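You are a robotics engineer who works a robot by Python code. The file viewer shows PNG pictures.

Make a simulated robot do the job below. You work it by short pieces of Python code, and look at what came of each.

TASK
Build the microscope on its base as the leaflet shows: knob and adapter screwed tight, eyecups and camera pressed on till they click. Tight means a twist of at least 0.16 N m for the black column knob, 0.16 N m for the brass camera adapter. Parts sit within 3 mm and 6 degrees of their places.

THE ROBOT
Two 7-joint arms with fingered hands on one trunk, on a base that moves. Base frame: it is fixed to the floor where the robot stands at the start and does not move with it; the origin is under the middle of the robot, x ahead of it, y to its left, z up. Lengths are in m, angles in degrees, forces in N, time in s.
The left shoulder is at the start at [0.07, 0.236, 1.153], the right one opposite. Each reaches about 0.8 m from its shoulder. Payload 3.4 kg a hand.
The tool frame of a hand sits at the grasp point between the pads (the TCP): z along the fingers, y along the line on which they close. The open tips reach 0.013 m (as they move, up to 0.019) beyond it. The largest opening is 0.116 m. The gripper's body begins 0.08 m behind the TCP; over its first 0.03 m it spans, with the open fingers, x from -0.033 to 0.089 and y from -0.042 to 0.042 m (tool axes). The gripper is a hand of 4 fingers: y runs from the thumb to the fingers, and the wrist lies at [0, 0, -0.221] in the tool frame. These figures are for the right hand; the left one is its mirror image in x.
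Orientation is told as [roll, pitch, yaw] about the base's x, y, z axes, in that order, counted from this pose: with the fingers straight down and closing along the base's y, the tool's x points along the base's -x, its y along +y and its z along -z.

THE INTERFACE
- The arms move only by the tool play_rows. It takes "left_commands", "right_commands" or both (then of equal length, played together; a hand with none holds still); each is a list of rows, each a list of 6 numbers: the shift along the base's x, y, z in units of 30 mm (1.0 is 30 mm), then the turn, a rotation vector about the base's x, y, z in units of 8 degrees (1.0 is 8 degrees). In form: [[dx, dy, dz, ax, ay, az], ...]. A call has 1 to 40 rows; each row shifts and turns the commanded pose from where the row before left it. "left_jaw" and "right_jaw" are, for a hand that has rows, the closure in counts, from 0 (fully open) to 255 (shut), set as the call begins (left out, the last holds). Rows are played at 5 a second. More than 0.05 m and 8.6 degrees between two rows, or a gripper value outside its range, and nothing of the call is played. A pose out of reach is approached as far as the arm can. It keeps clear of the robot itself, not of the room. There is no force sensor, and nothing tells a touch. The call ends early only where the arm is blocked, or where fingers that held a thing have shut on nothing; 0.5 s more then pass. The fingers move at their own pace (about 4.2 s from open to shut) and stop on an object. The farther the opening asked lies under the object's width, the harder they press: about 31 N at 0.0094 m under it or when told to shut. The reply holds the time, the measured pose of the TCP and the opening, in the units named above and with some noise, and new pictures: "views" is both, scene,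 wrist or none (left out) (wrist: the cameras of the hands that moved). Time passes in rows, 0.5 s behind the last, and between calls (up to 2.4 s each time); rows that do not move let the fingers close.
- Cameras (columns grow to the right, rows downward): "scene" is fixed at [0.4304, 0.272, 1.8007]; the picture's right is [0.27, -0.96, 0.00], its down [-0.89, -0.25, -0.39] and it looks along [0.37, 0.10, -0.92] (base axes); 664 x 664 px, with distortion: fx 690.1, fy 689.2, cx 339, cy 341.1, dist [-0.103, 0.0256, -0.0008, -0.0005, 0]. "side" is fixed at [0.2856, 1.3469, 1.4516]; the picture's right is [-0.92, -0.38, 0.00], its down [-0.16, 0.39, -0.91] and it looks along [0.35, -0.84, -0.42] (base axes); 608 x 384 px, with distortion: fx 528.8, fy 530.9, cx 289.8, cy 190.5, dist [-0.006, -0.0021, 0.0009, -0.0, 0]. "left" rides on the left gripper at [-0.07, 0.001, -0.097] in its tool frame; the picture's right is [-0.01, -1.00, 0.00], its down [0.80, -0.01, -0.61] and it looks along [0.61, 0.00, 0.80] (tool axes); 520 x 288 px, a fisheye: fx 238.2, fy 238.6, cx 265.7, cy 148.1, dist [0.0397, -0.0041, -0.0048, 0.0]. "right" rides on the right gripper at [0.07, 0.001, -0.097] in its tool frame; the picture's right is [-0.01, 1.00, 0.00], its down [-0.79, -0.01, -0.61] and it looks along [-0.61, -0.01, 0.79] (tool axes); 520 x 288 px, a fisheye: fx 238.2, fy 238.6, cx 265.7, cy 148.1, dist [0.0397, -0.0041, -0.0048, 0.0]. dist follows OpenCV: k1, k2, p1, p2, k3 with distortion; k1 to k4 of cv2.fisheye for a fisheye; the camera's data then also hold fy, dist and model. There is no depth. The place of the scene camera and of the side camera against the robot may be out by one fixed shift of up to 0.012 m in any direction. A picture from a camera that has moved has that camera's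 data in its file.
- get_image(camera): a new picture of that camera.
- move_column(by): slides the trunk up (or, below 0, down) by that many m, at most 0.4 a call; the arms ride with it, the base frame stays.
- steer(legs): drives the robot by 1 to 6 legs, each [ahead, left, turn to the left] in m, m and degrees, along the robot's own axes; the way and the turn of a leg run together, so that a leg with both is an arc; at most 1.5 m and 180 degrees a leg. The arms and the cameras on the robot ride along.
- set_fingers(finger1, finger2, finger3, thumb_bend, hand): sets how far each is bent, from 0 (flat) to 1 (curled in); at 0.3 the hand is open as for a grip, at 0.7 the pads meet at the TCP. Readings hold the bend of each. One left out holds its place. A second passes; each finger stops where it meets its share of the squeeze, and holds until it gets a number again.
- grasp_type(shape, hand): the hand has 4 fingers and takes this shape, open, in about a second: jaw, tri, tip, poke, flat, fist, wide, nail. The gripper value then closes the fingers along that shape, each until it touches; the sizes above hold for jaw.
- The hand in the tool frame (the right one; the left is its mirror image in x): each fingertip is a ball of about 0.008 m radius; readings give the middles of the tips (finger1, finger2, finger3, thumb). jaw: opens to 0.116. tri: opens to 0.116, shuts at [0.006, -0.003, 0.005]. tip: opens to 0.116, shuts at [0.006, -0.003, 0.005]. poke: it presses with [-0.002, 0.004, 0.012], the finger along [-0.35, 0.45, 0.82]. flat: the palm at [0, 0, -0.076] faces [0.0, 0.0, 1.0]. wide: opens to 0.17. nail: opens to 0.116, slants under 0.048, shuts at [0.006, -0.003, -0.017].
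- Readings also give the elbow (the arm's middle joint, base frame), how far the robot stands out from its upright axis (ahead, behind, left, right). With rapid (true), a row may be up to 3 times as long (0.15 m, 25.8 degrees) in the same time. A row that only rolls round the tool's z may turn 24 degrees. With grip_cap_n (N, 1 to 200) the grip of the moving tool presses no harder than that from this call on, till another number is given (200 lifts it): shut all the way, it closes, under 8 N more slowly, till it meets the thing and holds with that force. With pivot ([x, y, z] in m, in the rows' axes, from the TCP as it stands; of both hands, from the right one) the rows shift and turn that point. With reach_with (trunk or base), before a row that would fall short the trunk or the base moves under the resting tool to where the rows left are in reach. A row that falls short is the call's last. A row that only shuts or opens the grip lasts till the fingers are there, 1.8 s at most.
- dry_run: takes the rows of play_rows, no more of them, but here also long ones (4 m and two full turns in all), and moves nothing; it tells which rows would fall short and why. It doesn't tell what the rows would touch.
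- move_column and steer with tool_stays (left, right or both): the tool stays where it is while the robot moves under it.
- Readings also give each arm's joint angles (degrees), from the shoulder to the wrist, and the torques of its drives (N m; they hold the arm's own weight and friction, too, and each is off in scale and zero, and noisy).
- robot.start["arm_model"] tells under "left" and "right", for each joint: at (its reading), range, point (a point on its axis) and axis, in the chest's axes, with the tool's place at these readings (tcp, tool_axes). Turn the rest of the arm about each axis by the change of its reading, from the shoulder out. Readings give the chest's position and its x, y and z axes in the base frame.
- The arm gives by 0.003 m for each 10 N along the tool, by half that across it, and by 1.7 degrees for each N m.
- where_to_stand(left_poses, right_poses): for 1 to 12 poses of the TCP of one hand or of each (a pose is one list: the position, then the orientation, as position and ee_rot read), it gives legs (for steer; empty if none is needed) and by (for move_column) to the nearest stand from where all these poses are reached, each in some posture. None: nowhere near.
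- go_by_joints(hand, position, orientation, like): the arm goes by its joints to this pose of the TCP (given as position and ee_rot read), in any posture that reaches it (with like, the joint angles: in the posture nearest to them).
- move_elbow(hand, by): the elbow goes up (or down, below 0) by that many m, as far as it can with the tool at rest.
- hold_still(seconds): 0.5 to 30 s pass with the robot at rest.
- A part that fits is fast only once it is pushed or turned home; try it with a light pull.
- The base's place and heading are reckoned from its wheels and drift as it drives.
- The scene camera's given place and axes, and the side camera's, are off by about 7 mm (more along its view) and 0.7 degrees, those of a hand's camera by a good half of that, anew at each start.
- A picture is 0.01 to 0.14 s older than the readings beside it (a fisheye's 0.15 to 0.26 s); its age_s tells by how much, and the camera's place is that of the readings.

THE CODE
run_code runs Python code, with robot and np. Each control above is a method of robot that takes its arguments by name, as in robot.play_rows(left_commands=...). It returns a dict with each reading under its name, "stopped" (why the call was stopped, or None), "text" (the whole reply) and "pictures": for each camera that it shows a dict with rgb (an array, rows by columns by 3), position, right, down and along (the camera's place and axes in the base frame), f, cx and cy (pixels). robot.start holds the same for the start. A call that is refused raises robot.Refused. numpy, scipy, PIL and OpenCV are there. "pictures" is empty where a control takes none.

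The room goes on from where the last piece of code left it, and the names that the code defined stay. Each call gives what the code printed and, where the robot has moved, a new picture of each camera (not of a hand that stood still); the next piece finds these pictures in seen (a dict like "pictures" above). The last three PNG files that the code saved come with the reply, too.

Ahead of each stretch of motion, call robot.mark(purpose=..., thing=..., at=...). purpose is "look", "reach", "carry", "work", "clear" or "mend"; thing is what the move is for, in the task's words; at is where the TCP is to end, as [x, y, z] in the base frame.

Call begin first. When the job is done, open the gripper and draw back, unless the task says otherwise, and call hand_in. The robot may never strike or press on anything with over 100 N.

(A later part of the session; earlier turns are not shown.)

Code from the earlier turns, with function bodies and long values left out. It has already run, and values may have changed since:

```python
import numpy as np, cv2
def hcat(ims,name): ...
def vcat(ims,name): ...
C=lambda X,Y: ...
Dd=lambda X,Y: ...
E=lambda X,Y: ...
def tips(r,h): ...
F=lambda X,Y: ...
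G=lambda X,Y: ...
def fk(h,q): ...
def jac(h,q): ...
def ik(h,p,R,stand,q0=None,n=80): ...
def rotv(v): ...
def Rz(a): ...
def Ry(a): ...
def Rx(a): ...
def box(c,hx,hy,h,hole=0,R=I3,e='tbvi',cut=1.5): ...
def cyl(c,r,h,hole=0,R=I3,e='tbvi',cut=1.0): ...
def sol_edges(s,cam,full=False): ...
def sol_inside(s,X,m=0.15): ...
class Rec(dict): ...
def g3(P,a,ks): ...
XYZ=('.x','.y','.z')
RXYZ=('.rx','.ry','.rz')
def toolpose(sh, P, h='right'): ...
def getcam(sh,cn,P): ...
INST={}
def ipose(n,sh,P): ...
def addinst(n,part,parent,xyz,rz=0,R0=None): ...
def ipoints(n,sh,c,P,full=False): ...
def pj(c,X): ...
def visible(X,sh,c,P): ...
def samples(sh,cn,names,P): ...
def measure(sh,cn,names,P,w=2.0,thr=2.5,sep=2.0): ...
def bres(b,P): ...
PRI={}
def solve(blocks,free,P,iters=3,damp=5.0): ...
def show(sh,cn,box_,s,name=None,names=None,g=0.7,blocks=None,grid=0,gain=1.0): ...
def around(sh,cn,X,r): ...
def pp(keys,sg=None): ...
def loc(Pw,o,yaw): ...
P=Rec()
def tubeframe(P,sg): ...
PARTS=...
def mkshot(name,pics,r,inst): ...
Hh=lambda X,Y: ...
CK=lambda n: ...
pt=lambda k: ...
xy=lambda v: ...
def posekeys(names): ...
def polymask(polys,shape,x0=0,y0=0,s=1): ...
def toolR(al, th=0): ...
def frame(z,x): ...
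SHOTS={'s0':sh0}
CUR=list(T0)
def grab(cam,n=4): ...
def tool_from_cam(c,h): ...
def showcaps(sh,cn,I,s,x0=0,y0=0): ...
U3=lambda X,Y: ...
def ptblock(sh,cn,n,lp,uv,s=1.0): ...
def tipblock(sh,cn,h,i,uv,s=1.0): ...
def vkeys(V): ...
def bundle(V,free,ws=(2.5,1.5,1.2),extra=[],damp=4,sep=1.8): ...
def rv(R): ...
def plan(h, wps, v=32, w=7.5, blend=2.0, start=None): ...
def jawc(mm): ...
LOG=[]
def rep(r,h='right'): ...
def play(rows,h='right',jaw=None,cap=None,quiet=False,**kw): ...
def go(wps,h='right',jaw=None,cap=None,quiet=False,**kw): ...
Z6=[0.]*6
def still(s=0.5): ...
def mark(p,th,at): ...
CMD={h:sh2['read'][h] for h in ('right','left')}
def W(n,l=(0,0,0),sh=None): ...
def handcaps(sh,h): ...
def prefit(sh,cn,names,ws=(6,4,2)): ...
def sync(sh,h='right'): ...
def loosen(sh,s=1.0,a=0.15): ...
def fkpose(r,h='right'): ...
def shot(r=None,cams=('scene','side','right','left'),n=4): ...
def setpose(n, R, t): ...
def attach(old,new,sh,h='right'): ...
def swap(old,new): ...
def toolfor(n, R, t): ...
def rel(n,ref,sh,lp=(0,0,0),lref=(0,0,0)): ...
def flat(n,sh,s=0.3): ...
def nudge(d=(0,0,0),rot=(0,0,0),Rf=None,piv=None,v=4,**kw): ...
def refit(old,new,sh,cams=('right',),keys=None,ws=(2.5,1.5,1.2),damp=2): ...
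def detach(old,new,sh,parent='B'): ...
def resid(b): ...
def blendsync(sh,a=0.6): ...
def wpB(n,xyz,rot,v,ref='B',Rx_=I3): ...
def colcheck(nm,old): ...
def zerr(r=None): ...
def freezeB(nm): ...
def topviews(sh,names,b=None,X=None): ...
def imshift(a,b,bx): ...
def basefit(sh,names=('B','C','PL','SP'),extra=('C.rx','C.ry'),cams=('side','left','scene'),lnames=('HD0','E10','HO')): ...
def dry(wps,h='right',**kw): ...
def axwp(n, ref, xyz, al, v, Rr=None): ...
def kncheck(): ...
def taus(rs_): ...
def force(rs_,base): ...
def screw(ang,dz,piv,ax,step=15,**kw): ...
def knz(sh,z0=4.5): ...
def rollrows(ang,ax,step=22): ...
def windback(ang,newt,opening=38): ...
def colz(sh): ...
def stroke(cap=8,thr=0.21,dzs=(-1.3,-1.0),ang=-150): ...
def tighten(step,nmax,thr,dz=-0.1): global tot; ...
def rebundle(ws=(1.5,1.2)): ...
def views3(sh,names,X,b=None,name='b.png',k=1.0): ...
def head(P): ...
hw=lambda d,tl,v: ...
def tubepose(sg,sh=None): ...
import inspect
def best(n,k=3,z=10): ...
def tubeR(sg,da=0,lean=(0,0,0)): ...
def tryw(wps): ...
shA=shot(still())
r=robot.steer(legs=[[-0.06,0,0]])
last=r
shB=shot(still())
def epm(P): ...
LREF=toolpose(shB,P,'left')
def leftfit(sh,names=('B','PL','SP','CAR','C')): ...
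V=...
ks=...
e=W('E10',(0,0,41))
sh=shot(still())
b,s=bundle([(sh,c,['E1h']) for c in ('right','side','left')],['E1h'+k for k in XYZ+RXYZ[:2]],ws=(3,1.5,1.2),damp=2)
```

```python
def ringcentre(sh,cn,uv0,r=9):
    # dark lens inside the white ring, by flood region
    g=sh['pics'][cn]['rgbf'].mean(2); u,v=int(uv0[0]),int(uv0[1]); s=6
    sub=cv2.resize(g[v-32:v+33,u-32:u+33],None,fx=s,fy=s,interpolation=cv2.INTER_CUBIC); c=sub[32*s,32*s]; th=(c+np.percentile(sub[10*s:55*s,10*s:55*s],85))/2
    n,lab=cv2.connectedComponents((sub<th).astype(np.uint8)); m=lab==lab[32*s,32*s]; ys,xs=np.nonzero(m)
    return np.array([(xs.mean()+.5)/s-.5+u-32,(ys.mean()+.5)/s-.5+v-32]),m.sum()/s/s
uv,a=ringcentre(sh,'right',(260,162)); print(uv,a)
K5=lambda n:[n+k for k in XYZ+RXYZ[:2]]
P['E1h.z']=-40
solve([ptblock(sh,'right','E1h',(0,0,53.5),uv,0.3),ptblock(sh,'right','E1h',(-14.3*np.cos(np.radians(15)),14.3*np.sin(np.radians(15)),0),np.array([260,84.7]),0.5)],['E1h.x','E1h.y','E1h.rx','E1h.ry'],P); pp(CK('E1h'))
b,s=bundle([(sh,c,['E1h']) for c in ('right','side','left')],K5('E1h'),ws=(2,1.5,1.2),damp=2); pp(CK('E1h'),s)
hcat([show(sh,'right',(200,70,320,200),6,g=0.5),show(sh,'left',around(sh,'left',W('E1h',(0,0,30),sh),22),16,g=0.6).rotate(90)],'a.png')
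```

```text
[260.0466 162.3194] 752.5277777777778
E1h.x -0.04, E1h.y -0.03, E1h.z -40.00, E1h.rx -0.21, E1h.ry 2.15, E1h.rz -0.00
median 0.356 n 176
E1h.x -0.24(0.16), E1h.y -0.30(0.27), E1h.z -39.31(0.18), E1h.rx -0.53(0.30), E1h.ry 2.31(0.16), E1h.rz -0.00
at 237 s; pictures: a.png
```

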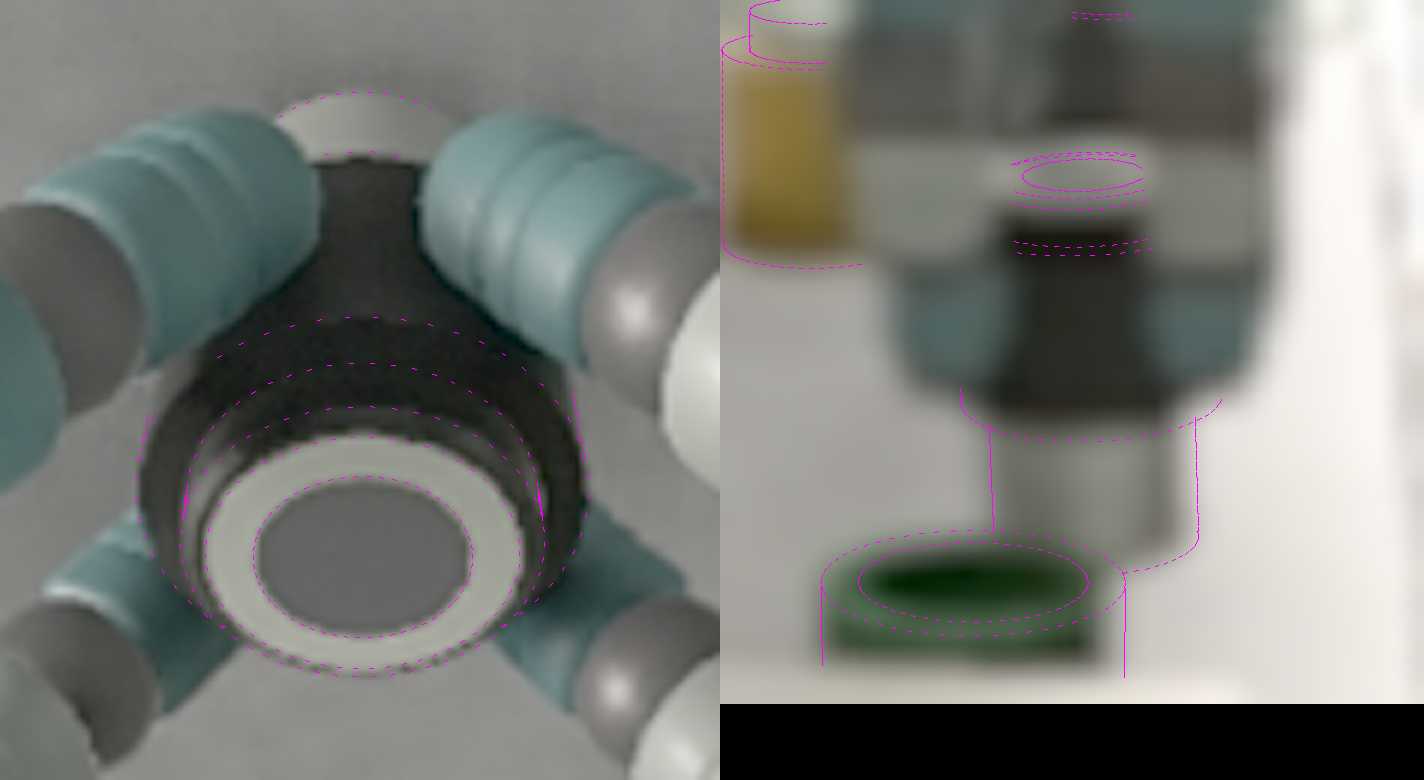

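```python
def tw(n,F,xyz,lean=(0,0,0),v=10,da=0):
    # waypoint: in-hand round part n at xyz of frame F=(R,t), axis along F z leaned by rotv(lean); camera toward F's -x turned by da
    Rf,tf=F; I=INST[n]; Rl=I['R0']@rotv([P[n+'.rx'],P[n+'.ry'],0]); tl=I['R0']@g3(P,n,XYZ)
    Rt=Rf@rotv(lean)@toolR(180+da,0); a=Rt@Rl[:,2]; z=Rf@rotv(lean)[:,2]; c=np.cross(a,z)
    Rt=rotv(c/(np.linalg.norm(c)+1e-12)*np.degrees(np.arccos(np.clip(a@z,-1,1))))@Rt
    return (Rf@np.array(xyz,float)+tf-Rt@tl,Rt,v)
def relF(n,F,sh):
    R,t=ipose(n,sh,P); z=F[0].T@R[:,2]; return (F[0].T@(t-F[1])).round(2),np.degrees([-z[1],z[0]]).round(2)
blendsync(sh,0.7)
R,t=CMD['right']; F=tubepose(-1)
wps=[(t+[0,0,15],R,10),(t+[0,0,60],R,25),(np.array([702,415,1060]),toolR(166,20),32),tw('E1h',F,(0,-60,20),(0,3,0),25),tw('E1h',F,(0,-12,14),(0,5,0),16),tw('E1h',F,(-1,0,8),(0,5,0),8)]
dry(wps); mark('carry','first eyepiece',tw('E1h',F,(0,0,-21))[0])
go(wps)
sh=shot(still()); TAU0=taus([last]); leftfit(sh)
refit('E1h','E1h2',sh,cams=('right','left','side'),keys=XYZ+RXYZ[:2])
print(relF('E1h2',F,sh))
show(sh,'right',(0,0,520,288),2.5,'a.png',g=0.6); views3(sh,['HD','E1h2'],F[1]+F[0][:,2]*12)
```

```text
18 rows ok
t 241.1 stop None pos [ 707.1  529.8 1084.9] err [ 1.2 -0.3 -0.6] [0.17 0.04 0.34] w 0.0145 q [97.1, 13.4, -96.6, 129.2, 69.8, -98.5, 37.4] tau [10.01, -0.04, 6.45, -0.66, -0.28, -0.41, 0.08]
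s49 tool [ 706.9  529.3 1085.7] [  0.57 -27.85 -12.37] read [ 0.2  0.4 -0.8] fk [-3.  -1.1  0.2] [ 0.11 -0.11 -0.13] cmd [-1.   0.8 -0.2] [-0.05 -0.02 -0.31]
median 0.373 n 351
s49l.x 0.54, s49l.y 0.60, s49l.z -0.22, s49l.rx 0.03, s49l.ry 0.07, s49l.rz 0.04
median 0.502 n 196
E1h2.x -0.19(0.17), E1h2.y -0.20(0.27), E1h2.z -38.84(0.16), E1h2.rx -0.33(0.29), E1h2.ry 2.66(0.16), E1h2.rz -0.00
(array([ 0.11, -0.32,  8.06]), array([0.27, 5.41]))
at 242 s; pictures: scene, right, side, a.png, b.png
```

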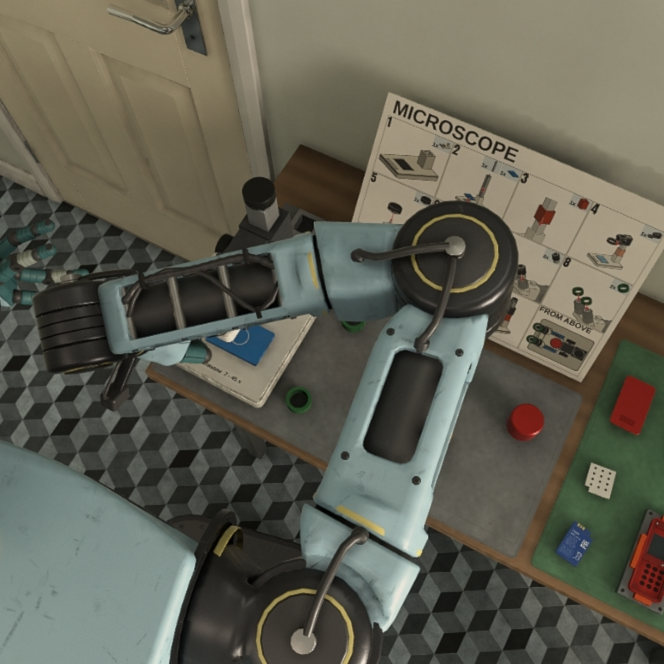

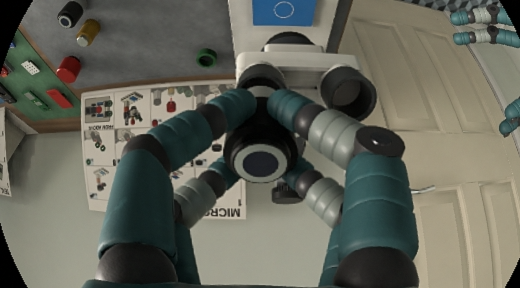

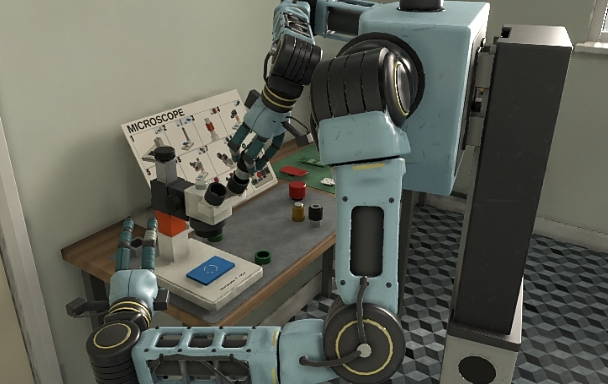

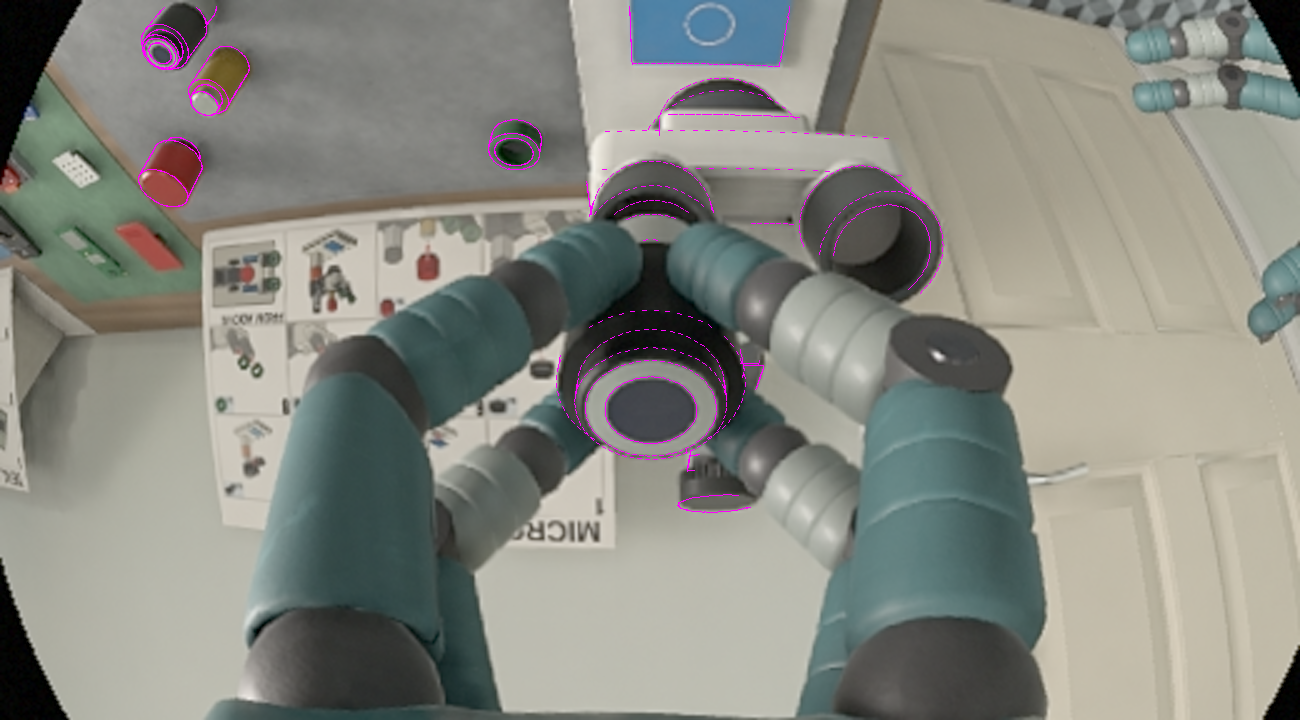

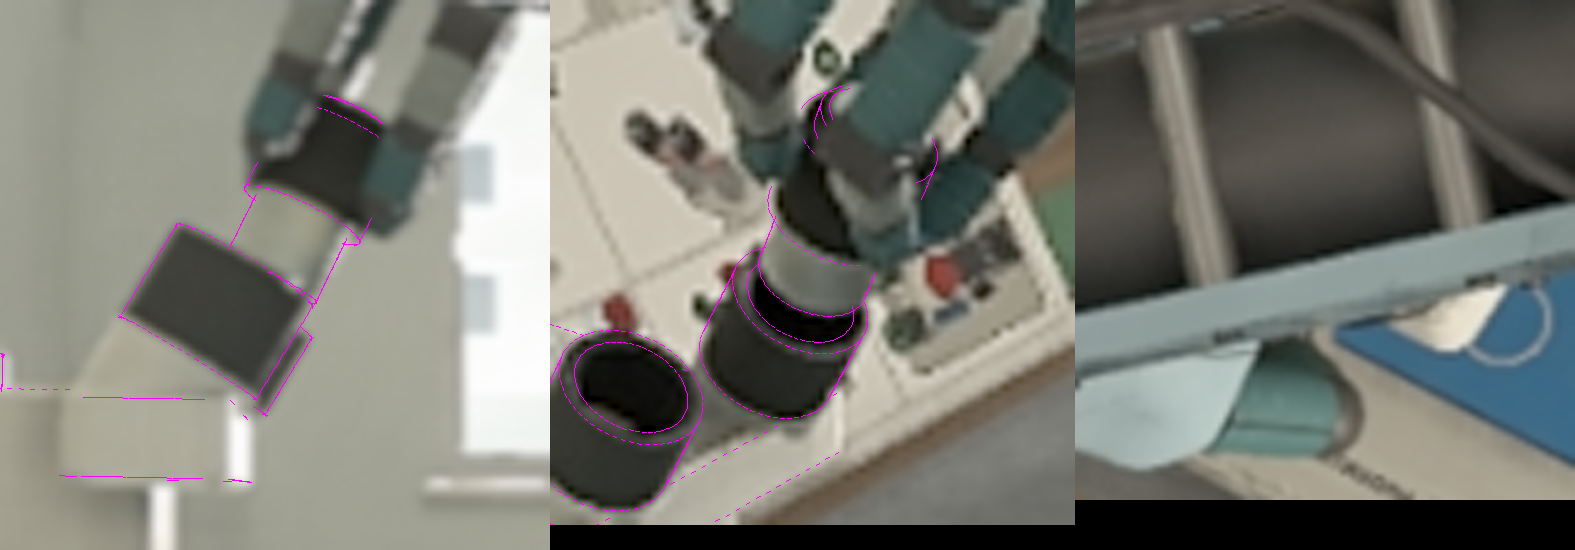

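```python
def hoverfit(sh,n,ws=(2,1.5,1.2),more=(),free=(),env=('HD','PL','U20','CM0','AD0','KN','E20')):
    env=[x for x in list(env)+list(more) if x in sh['inst']]
    b,s=bundle([(sh,'right',env+[n]),(sh,'left',['HD','CAR','SP','C',n]+list(more)),(sh,'side',['HD',n]+list(more))],CK(sh['name']+'r')+CK(sh['name']+'l')+K5(n)+list(free),ws=ws,damp=1.0)
    pp(CK(sh['name']+'r'),s); pp(K5(n)+list(free),s); return b
b=hoverfit(sh,'E1h2'); print(relF('E1h2',F,sh)); resid([x for x in b if x['n'] in('HD','E1h2')])
hcat([show(sh,'right',(225,40,390,130),8,g=0.5)],'a.png')
```

```text
median 0.52 n 1138
s49r.x -0.38(0.13), s49r.y -0.23(0.10), s49r.z 1.19(0.12), s49r.rx 0.10(0.02), s49r.ry 0.10(0.03), s49r.rz -0.12(0.04)
E1h2.x -0.16(0.18), E1h2.y -0.55(0.27), E1h2.z -39.15(0.17), E1h2.rx -0.63(0.29), E1h2.ry 2.86(0.18)
(array([ 0.46, -0.95,  8.93]), array([-0.05,  5.65]))
right HD {'0b': (0.16, 14), '1b1': (-1.01, 24), '1t1': (0.35, 6), '3b1': (0.02, 23), '3t1': (-0.19, 13), '3t2': (0.4, 4), '4b': (0.12, 20), '4i': (0.05, 31), '4t': (0.16, 22), '6b': (-0.15, 17), '6i': (-1.36, 2), '6t': (-0.41, 13)}
right E1h2 {'0b': (-0.09, 7), '1b': (0.35, 1), '1t': (-0.21, 12), '2b': (-0.01, 9), '2t': (-0.08, 20), '3i': (0.03, 56), '3t': (-0.06, 36)}
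left HD {'0b': (-0.39, 20), '0v0': (0.8, 5), '0v1': (-0.27, 4), '1b0': (0.69, 3), '1b1': (-0.9, 3), '1t0': (0.57, 16), '2t': (-0.22, 10), '2v1': (0.16, 2), '3b0': (0.96, 4), '3t0': (0.14, 17), '4b': (0.04, 16), '4t': (0.0, 8), '4v0': (-0.21, 8), '4v1': (0.21, 9), '6t': (-0.53, 1), '6v0': (0.22, 11)}
left E1h2 {'0v0': (0.86, 5), '0v1': (-0.45, 6), '1b': (-0.36, 16)}
side HD {'0b': (0.11, 9), '1b0': (0.07, 2), '1b1': (-0.66, 11), '1t0': (-0.45, 15), '1t3': (0.12, 6), '2t': (-0.29, 10), '2v1': (-0.17, 1), '3b0': (0.17, 12), '3b1': (-0.04, 24), '3t0': (-0.0, 12), '3t1': (1.07, 9), '3t3': (-0.01, 2), '4b': (0.1, 15), '4i': (-0.62, 1), '4t': (0.29, 2), '6b': (-0.12, 10)}
side E1h2 {'0b': (0.17, 8), '1b': (0.15, 11), '1t': (-0.12, 2)}
at 242 s; pictures: a.png
```

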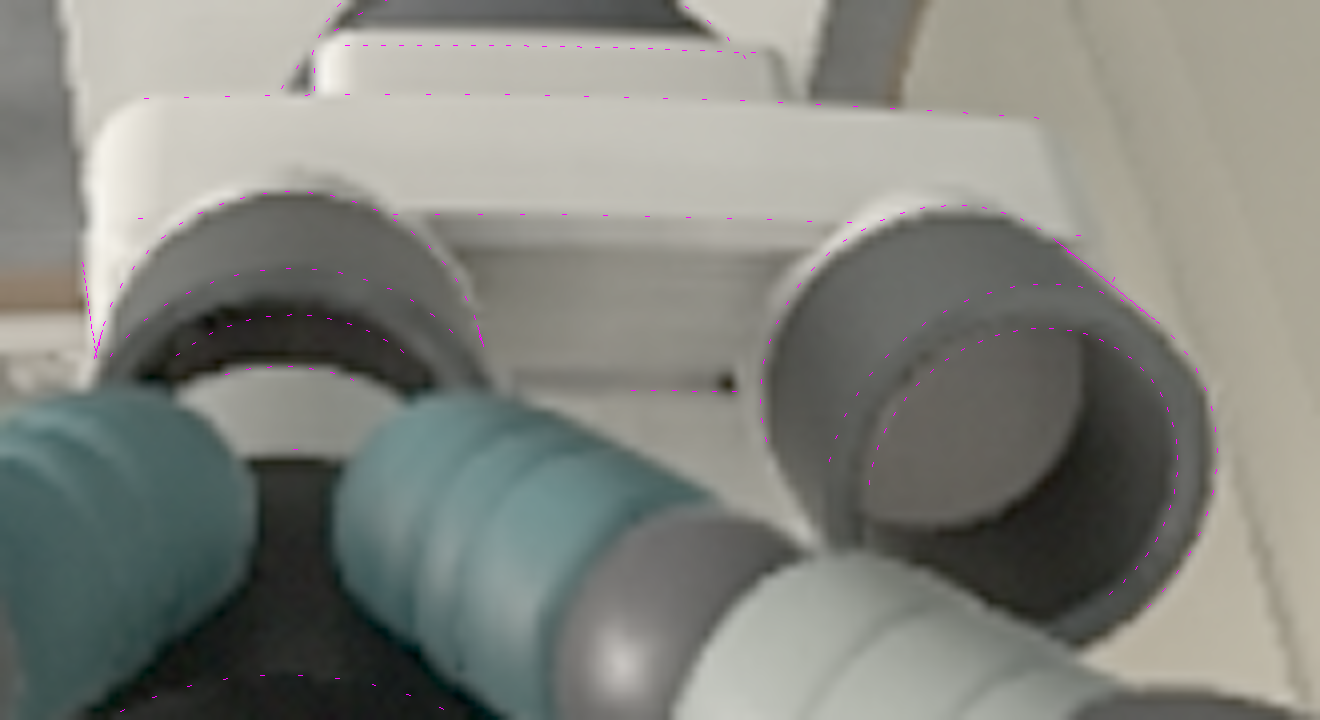

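```python
blendsync(sh,0.7); n='E1h2'
wps=[tw(n,F,(-0.7,0,2.5),(0,5,0),4),tw(n,F,(-0.4,0,0),(0,5,0),2),tw(n,F,(0.4,0,-1.5),(0,4.5,0),1.5),tw(n,F,(0.3,0,-5),(0,2,0),2),tw(n,F,(0,0,-10),(0,0,0),3)]
go(wps,blend=1.0)
sh=shot(still()); leftfit(sh); print(force([last],TAU0),last['right_fingertips'])
refit(n,'E1h3',sh,cams=('right','left','side'),keys=XYZ+RXYZ[:2],ws=(3,2,1.2)); n='E1h3'
b=hoverfit(sh,n); print(relF(n,F,sh))
show(sh,'right',(170,30,390,200),5,'a.png',g=0.6); views3(sh,['HD',n],F[1]+F[0][:,2]*12)
```

```text
t 243.7 stop None pos [ 710.7  527.6 1066.7] err [-1.8 -0.9 -1.7] [-0.02  0.09 -0.01] w 0.0145 q [96.5, 10.6, -101.9, 129.5, 62.7, -99.4, 41.4] tau [9.61, -1.08, 6.13, -0.49, -0.4, -0.59, 0.09]
s50 tool [ 710.9  528.8 1067.6] [  0.71 -33.35 -12.63] read [-0.4 -0.2 -0.4] fk [-1.4 -0.9 -0.2] [ 0.08 -0.16  0.  ] cmd [ 1.6 -0.3  0.8] [ 0.02 -0.04  0.04]
median 0.367 n 352
s50l.x 0.52, s50l.y 0.52, s50l.z -0.17, s50l.rx 0.04, s50l.ry 0.07, s50l.rz 0.05
[ 0.66 -0.59  0.69  0.08  0.13  0.06] [[0.0193, 0.0113, 0.0026], [-0.0188, 0.015, 0.0037], [-0.0191, -0.015, 0.004], [0.0187, -0.0087, 0.0031]]
median 0.467 n 152
E1h3.x -0.01(0.42), E1h3.y -0.44(0.38), E1h3.z -39.10(0.22), E1h3.rx -0.52(0.39), E1h3.ry 2.68(0.35), E1h3.rz -0.00
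median 0.503 n 1080
s50r.x 1.21(0.14), s50r.y -0.42(0.09), s50r.z 0.59(0.11), s50r.rx 0.06(0.02), s50r.ry 0.09(0.03), s50r.rz 0.02(0.04)
E1h3.x -0.19(0.42), E1h3.y -0.28(0.32), E1h3.z -39.03(0.22), E1h3.rx -0.37(0.34), E1h3.ry 2.81(0.35)
(array([-0.56,  0.06, -9.87]), array([0.26, 0.16]))
at 244 s; pictures: scene, right, side, a.png, b.png
```

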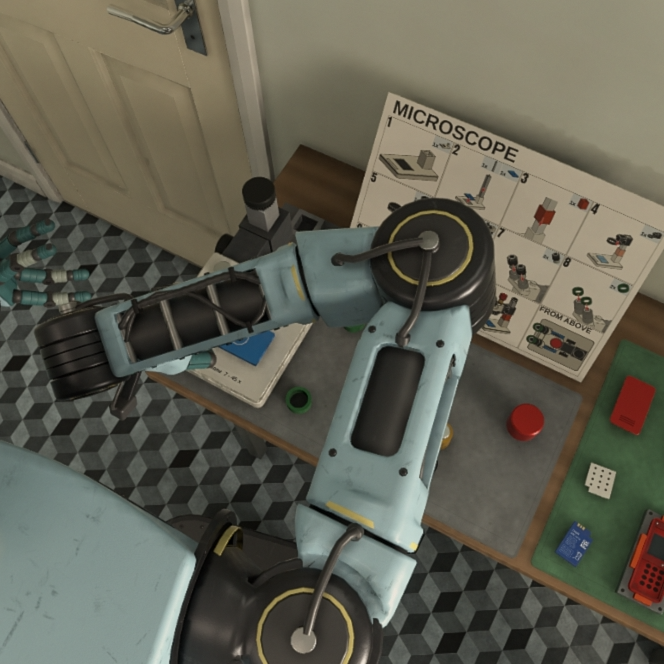

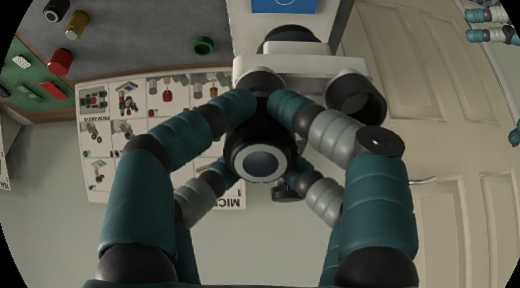

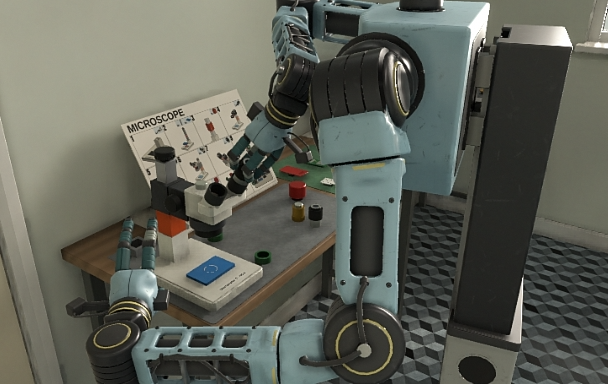

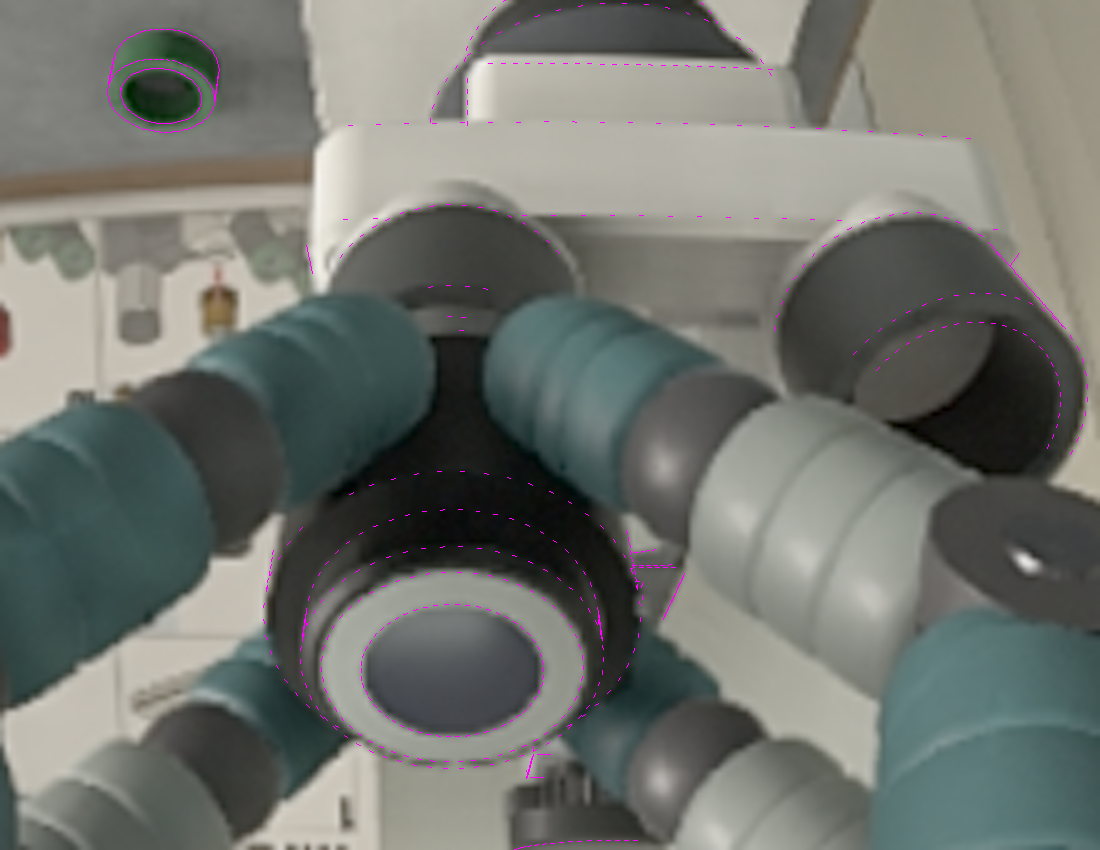

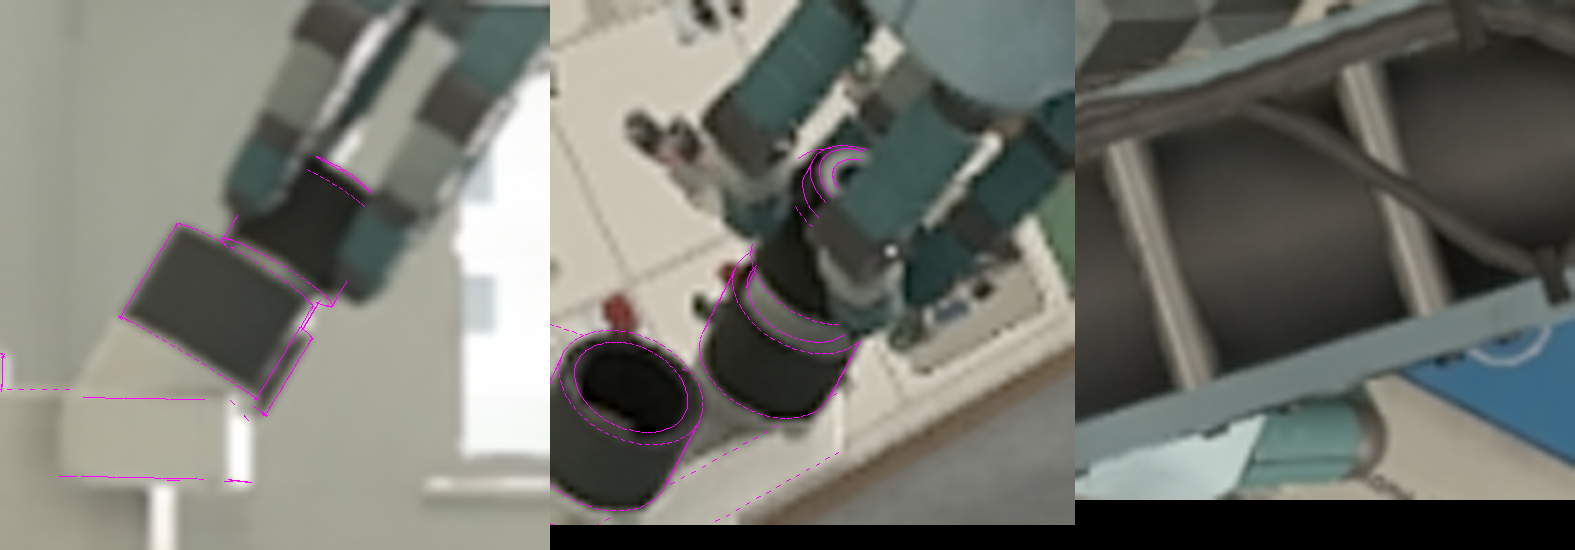

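```python
TAU0=taus([last])
go([tw(n,F,(0.2,0,-19),(0,0,0),4),tw(n,F,(0.2,0,-22.3),(0,0,0),2)],blend=1.0)
sh=shot(still()); leftfit(sh); print(force([last],TAU0),last['right_fingertips'])
refit(n,'E1h4',sh,cams=('right','left','side'),keys=XYZ+RXYZ[:2],ws=(3,2,1.2)); n='E1h4'
b=hoverfit(sh,n); print(relF(n,F,sh))
views3(sh,['HD',n],F[1]+F[0][:,2]*12)
```

```text
t 245.3 stop None pos [ 716.9  527.1 1057.2] err [-2.   0.2 -0.7] [0.2  0.06 0.23] w 0.0145 q [95.8, 11.1, -103.6, 128.9, 60.8, -98.1, 41.0] tau [9.03, -0.1, 6.04, -0.35, -0.22, -0.49, 0.11]
s51 tool [ 716.5  526.4 1057.8] [  0.73 -33.3  -12.54] read [ 0.3  0.6 -0.7] fk [-1.5 -0.   0.1] [ 0.18 -0.17  0.06] cmd [2.4 0.5 0. ] [-0.23 -0.05 -0.2 ]
median 0.377 n 350
s51l.x 0.63, s51l.y 0.60, s51l.z -0.24, s51l.rx 0.04, s51l.ry 0.08, s51l.rz 0.05
[ 0.06  2.59  0.25 -0.2   0.04 -0.17] [[0.0193, 0.0113, 0.0026], [-0.0188, 0.015, 0.0037], [-0.0191, -0.015, 0.004], [0.0187, -0.0087, 0.0031]]
median 0.431 n 138
E1h4.x -0.32(0.47), E1h4.y -0.06(0.38), E1h4.z -38.93(0.25), E1h4.rx -0.15(0.39), E1h4.ry 2.86(0.38), E1h4.rz -0.00
median 0.516 n 1051
s51r.x 1.25(0.15), s51r.y 0.33(0.11), s51r.z 0.55(0.12), s51r.rx 0.02(0.02), s51r.ry 0.06(0.03), s51r.rz -0.11(0.04)
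E1h4.x -0.24(0.47), E1h4.y -0.08(0.35), E1h4.z -38.96(0.24), E1h4.rx -0.16(0.36), E1h4.ry 2.79(0.38)
(array([ -0.69,  -0.09, -21.22]), array([0.44, 0.2 ]))
at 246 s; pictures: scene, right, side, b.png
```

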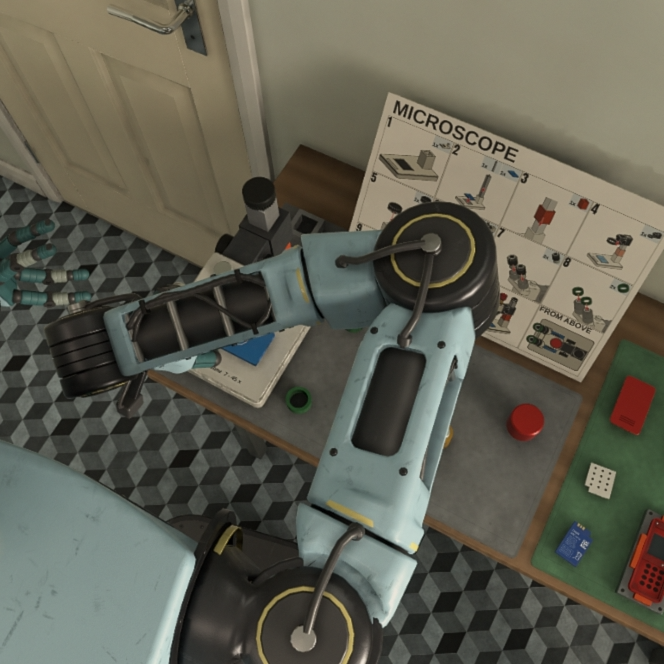

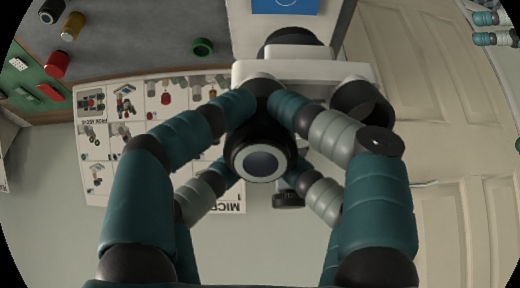

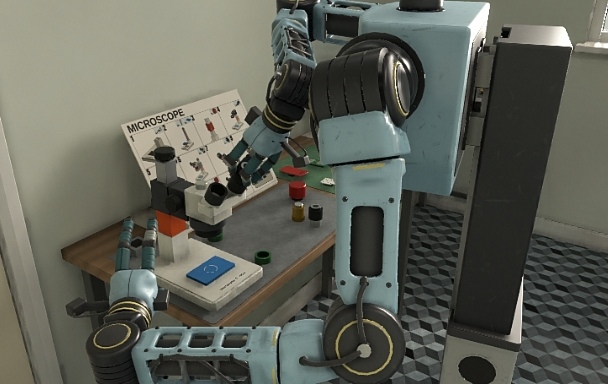

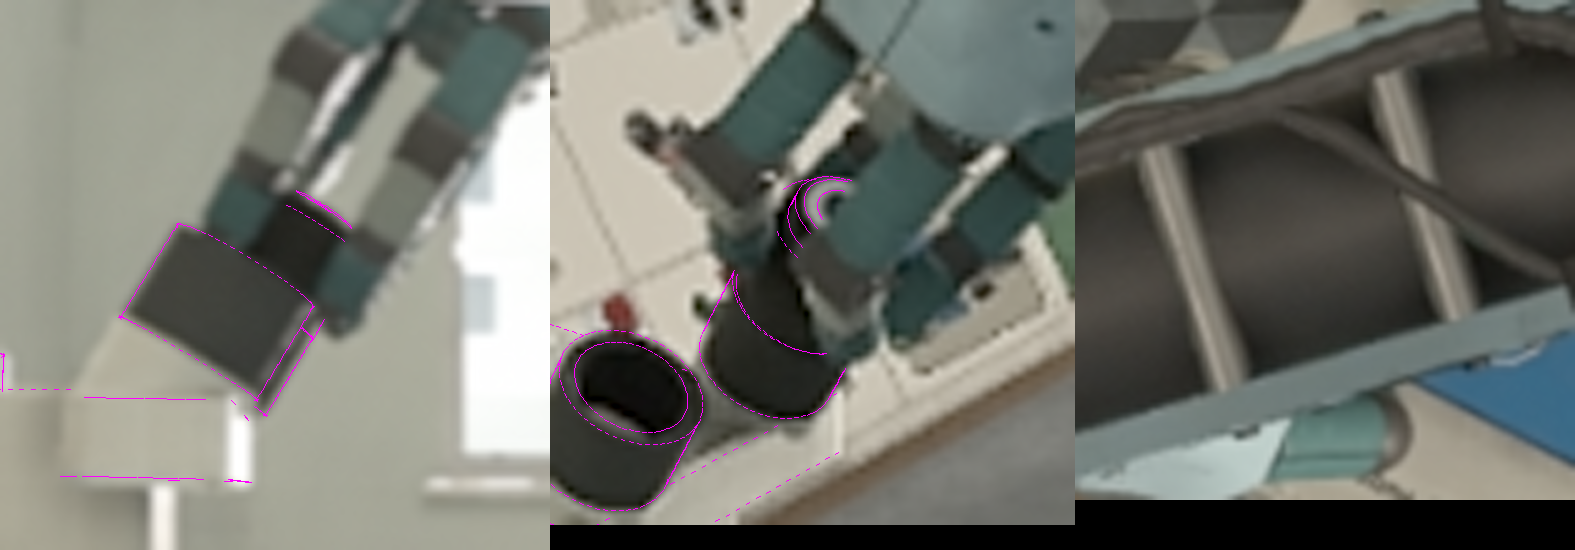

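```python
def intube(name,part,sg,z):
    Rt,tt=tubeframe(P,sg); addinst(name,part,'HD',(0,0,0)); setpose(name,Rt,tt+Rt[:,2]*z)
intube('E1','ep',-1,-21); swap(n,'E1')
R,t=CMD['right']; a=F[0][:,2]; e=W('E20',(0,0,41))
wps=[(t+a*12,R,10),(t+a*40,R,18),(np.array([695,440,1085]),toolR(166,24),30),(np.array([684,270,950]),toolR(165,4),34),(e+[0,0,36],toolR(165,0),22)]
dry(wps)
mark('clear','first eyepiece',t+a*40)
play([Z6],jaw=jawc(34)); 
if last['right_width']>0.028:
    go(wps[:2],quiet=True); mark('reach','second eyepiece',e); go(wps[2:])
    sh=shot(still()); leftfit(sh)
    b,s=bundle([(sh,'right',['E20','AD0','CM0','U10','U20','B','PL'])],CK(sh['name']+'r')+posekeys(['E20']),ws=(4,2,1.2),damp=1); pp(CK(sh['name']+'r')+posekeys(['E20']),s)
    b,s=bundle([(sh,c,['HD','E1']) for c in ('left','side','scene')],K5('E1')+['HD.rz'],ws=(2,1.5,1.2),damp=1.0); pp(K5('E1')+['HD.rz'],s); print(relF('E1',tubepose(-1),sh))
    show(sh,'right',(0,0,520,288),2.5,'a.png',g=0.6); views3(sh,['HD','E1'],F[1]+F[0][:,2]*12)
```

```text
right hand would fall short: row 8, 9, 10, 11, 12 (row 8: joint 4 at its end (1 is at the shoulder); short by 0.032 m and 3.0 degrees; another posture of the arm reaches the last pose; with reach_with the robot looks for a place from which the rows are in reach)
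right fingertips at the last pose, as now bent (base frame): [[0.662, 0.243, 0.875], [0.7, 0.237, 0.874], [0.692, 0.208, 0.874], [0.657, 0.224, 0.875]]
Traceback (most recent call last):
  File "code86", line 6, in <module>
    dry(wps)
    ~~~^^^^^
  File "code49", line 5, in dry
    if 'every row is in reach' not in tx: print(tx); raise RuntimeError('dry run')
                                                     ^^^^^^^^^^^^^^^^^^^^^^^^^^^^^
RuntimeError: dry run
at 246 s; pictures: scene, side
```

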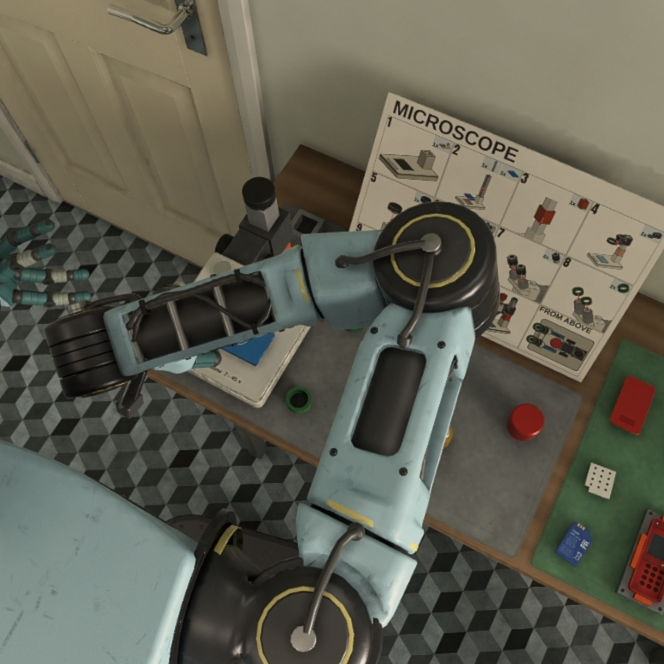

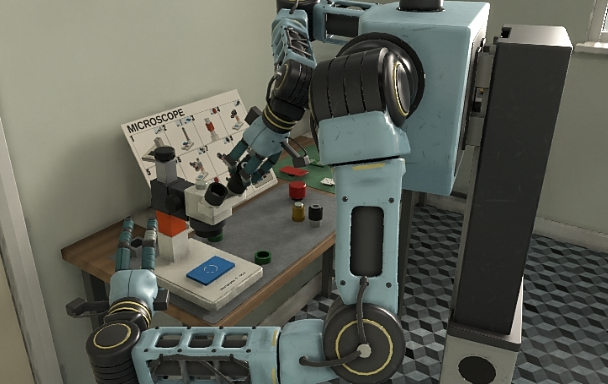

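```python
wps=[(t+a*12,R,10),(t+a*40,R,18),(np.array([704,470,1093]),toolR(166,19),30),(np.array([712,385,1040]),toolR(165,4),34),(np.array([688,255,925]),toolR(165,0),34),(e+[0,0,36],toolR(165,0),20)]
dry(wps)
mark('clear','first eyepiece',t+a*40)
play([Z6],jaw=jawc(34)); 
if last['right_width']>0.028:
    go(wps[:2],quiet=True); mark('reach','second eyepiece',e); go(wps[2:])
    sh=shot(still()); leftfit(sh)
    b,s=bundle([(sh,'right',['E20','AD0','CM0','U10','U20','B','PL'])],CK(sh['name']+'r')+posekeys(['E20']),ws=(4,2,1.2),damp=1); pp(CK(sh['name']+'r')+posekeys(['E20']),s)
    b,s=bundle([(sh,c,['HD','E1']) for c in ('left','side','scene')],K5('E1')+['HD.rz'],ws=(2,1.5,1.2),damp=1.0); pp(K5('E1')+['HD.rz'],s); print(relF('E1',tubepose(-1),sh))
    show(sh,'right',(0,0,520,288),2.5,'a.png',g=0.6); views3(sh,['HD','E1'],F[1]+F[0][:,2]*12)
```

```text
18 rows ok
t 247.1 stop None pos [ 717.2  526.5 1056.4] err [-1.7 -0.4 -1.5] [0.2  0.06 0.23] w 0.0341 q [95.8, 11.1, -103.7, 128.9, 60.7, -98.0, 40.9] tau [9.55, -0.27, 6.33, -0.74, -0.31, -0.39, 0.03]
t 252.5 stop None pos [676.2 226.8 878.9] err [-2.  -1.2 -0.1] [ 0.05 -0.22  0.4 ] w 0.034 q [75.7, 79.7, -115.6, 125.6, 61.8, -60.3, -21.3] tau [6.01, 0.15, 5.13, 1.16, 0.07, -0.2, 0.1]
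s52 tool [676.6 227.7 879.2] [  0.11  -0.2  -14.64] read [-0.4 -0.8 -0.3] fk [-2.7 -0.8 -0.7] [ 0.09 -0.07 -0.13] cmd [ 1.7  0.3 -0.2] [-0.06  0.22 -0.36]
median 0.339 n 342
s52l.x 0.37, s52l.y -0.09, s52l.z -0.17, s52l.rx 0.02, s52l.ry 0.05, s52l.rz 0.01
median 0.31 n 529
s52r.x 0.30(0.14), s52r.y 0.46(0.13), s52r.z -0.44(0.14), s52r.rx 0.01(0.05), s52r.ry -0.04(0.07), s52r.rz -0.04(0.03), E20.x 678.61(0.10), E20.y 228.36(0.12)
median 0.5 n 624
E1.x -52.73(0.58), E1.y -32.63(0.66), E1.z 105.36(0.76), E1.rx -0.01(0.70), E1.ry -30.57(0.64), HD.rz 0.16(0.08)
(array([  0.3 ,  -0.56, -20.85]), array([-0.01, -0.6 ]))
at 253 s; pictures: scene, right, side, a.png, b.png
```

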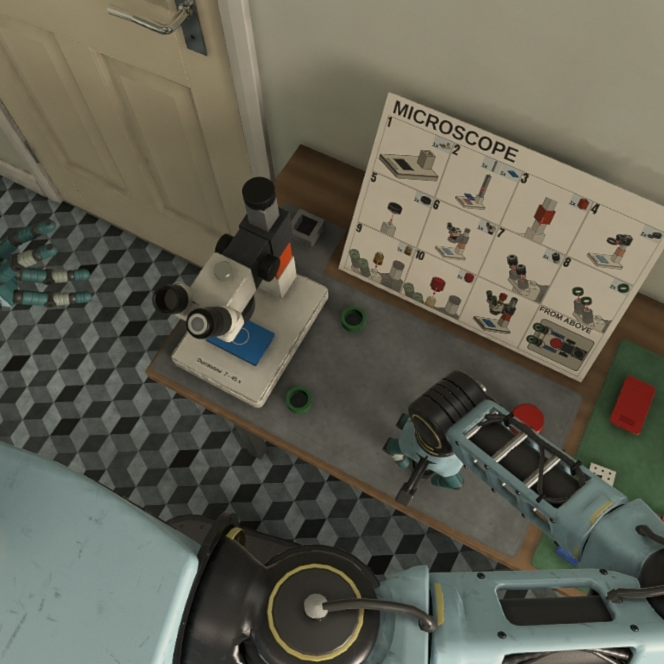

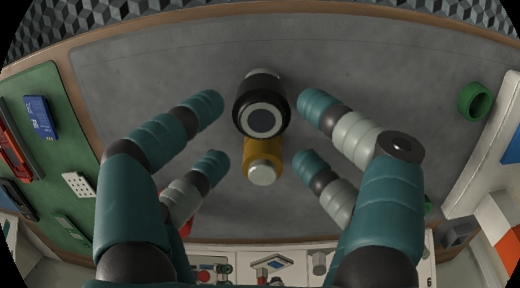

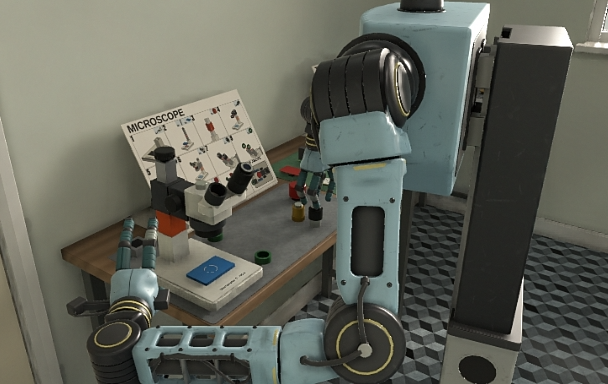

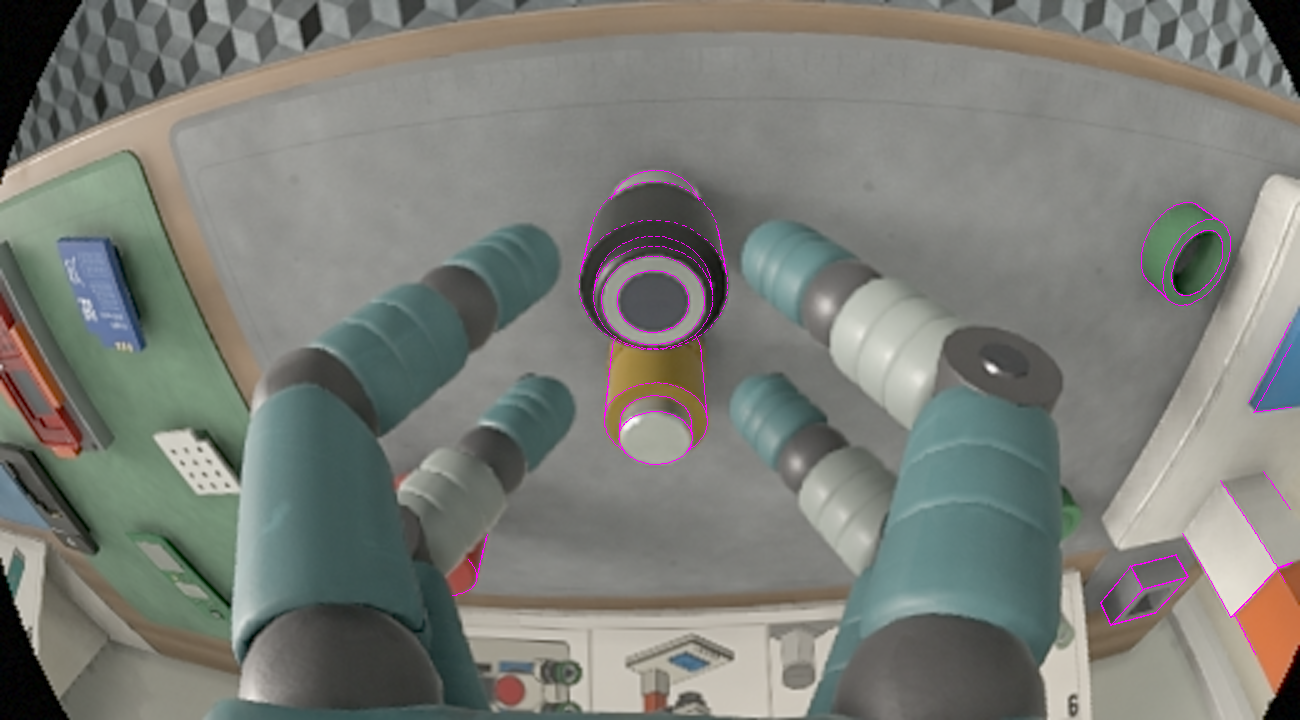

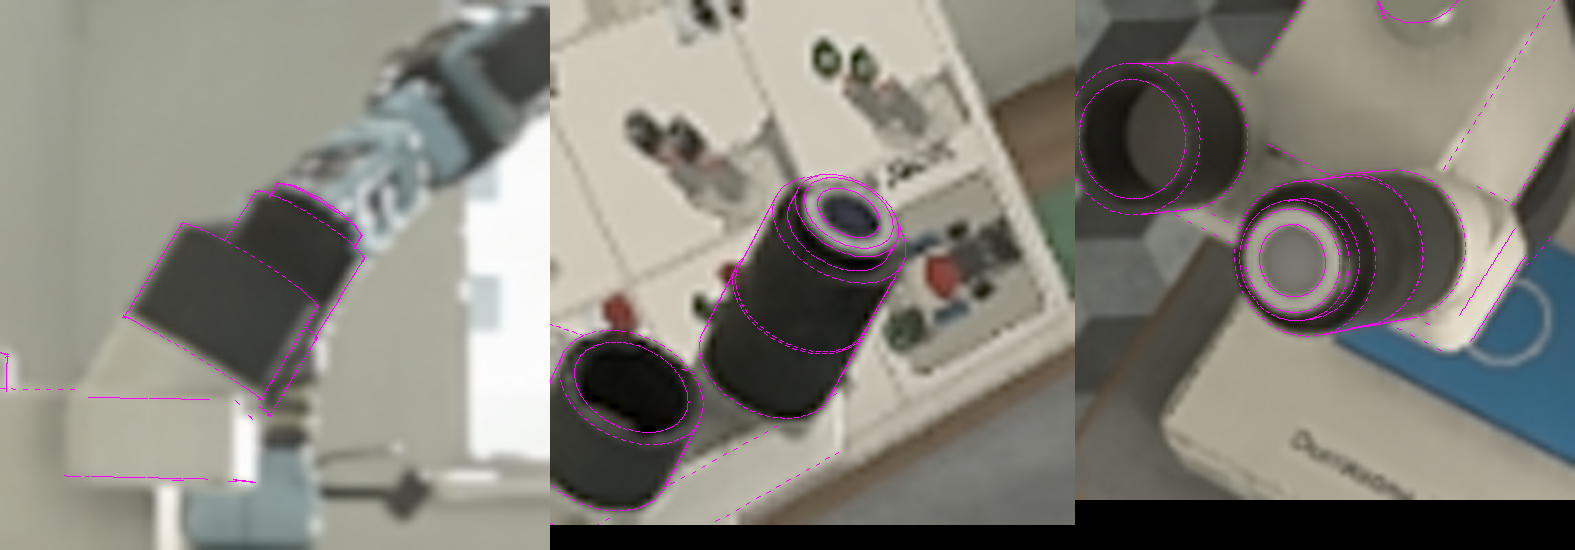

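```python
intube('E1','ep',-1,-21)
blendsync(sh,0.6); e=W('E20',(0,0,42))
go([(e+[0,0,14],toolR(165,0),12),(e,toolR(165,0),8)])
play([Z6],jaw=255,cap=12)
sh=shot(still()); print(last['right_fingertips'],last['right_width'])
prefit(sh,'right',['B','PL','U10','U20','AD0','CM0','SP','HO'],ws=(3,2,1.5))
attach('E20','E2h',sh); swap('E20','E2h'); sh['inst']=list(CUR); pp(CK('E2h')); n='E2h'
uv,a_=ringcentre(sh,'right',(260,159)); print(uv,a_)
solve([ptblock(sh,'right',n,(0,0,53.5),uv,0.3)],[n+'.rx',n+'.ry'],P); pp(CK(n))
b,s=bundle([(sh,c,[n]) for c in ('right','side')],K5(n),ws=(2.5,1.5,1.2),damp=2); pp(CK(n),s)
show(sh,'right',(130,40,400,230),4,'a.png',g=0.6)
```

```text
t 254.6 stop None pos [678.  227.9 843.6] err [-0.6 -0.5 -0.4] [0.03 0.1  0.1 ] w 0.034 q [74.6, 74.2, -120.3, 119.6, 59.6, -54.6, -18.7] tau [6.07, 0.41, 4.65, 0.8, 0.04, -0.05, 0.09]
t 256.1 stop None pos [678.  228.  843.3] err [-0.6 -0.4 -0.7] [0.12 0.07 0.1 ] w 0.0152 q [74.6, 74.2, -120.3, 119.6, 59.5, -54.5, -18.6] tau [6.47, 1.7, 5.15, 1.28, 0.0, -0.21, 0.14]
s53 tool [678.2 227.4 844. ] [  0.04   0.01 -14.95] read [-0.3  0.8 -0.6] fk [-1.7 -0.2 -1.1] [ 0.1  -0.21 -0.05] cmd [ 0.4  1.  -0. ] [-0.04 -0.   -0.05]
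[[0.0185, 0.0136, 0.0042], [-0.0183, 0.0138, 0.0047], [-0.0182, -0.0134, 0.0045], [0.0192, -0.0126, 0.0039]] 0.0153
median 0.307 n 328
s53r.x 0.46, s53r.y 0.52, s53r.z -1.18, s53r.rx 0.05, s53r.ry -0.07, s53r.rz -0.08
E2h.x -0.04, E2h.y 0.46, E2h.z -40.86, E2h.rx 0.00, E2h.ry 0.00, E2h.rz 0.00
[260.3179 159.5477] 791.0
E2h.x -0.04, E2h.y 0.46, E2h.z -40.86, E2h.rx -0.03, E2h.ry 1.19, E2h.rz 0.00
median 0.323 n 157
E2h.x -0.36(0.15), E2h.y -0.01(0.25), E2h.z -39.57(0.18), E2h.rx -0.72(0.27), E2h.ry 0.96(0.14), E2h.rz 0.00
at 257 s; pictures: scene, right, side, a.png
```

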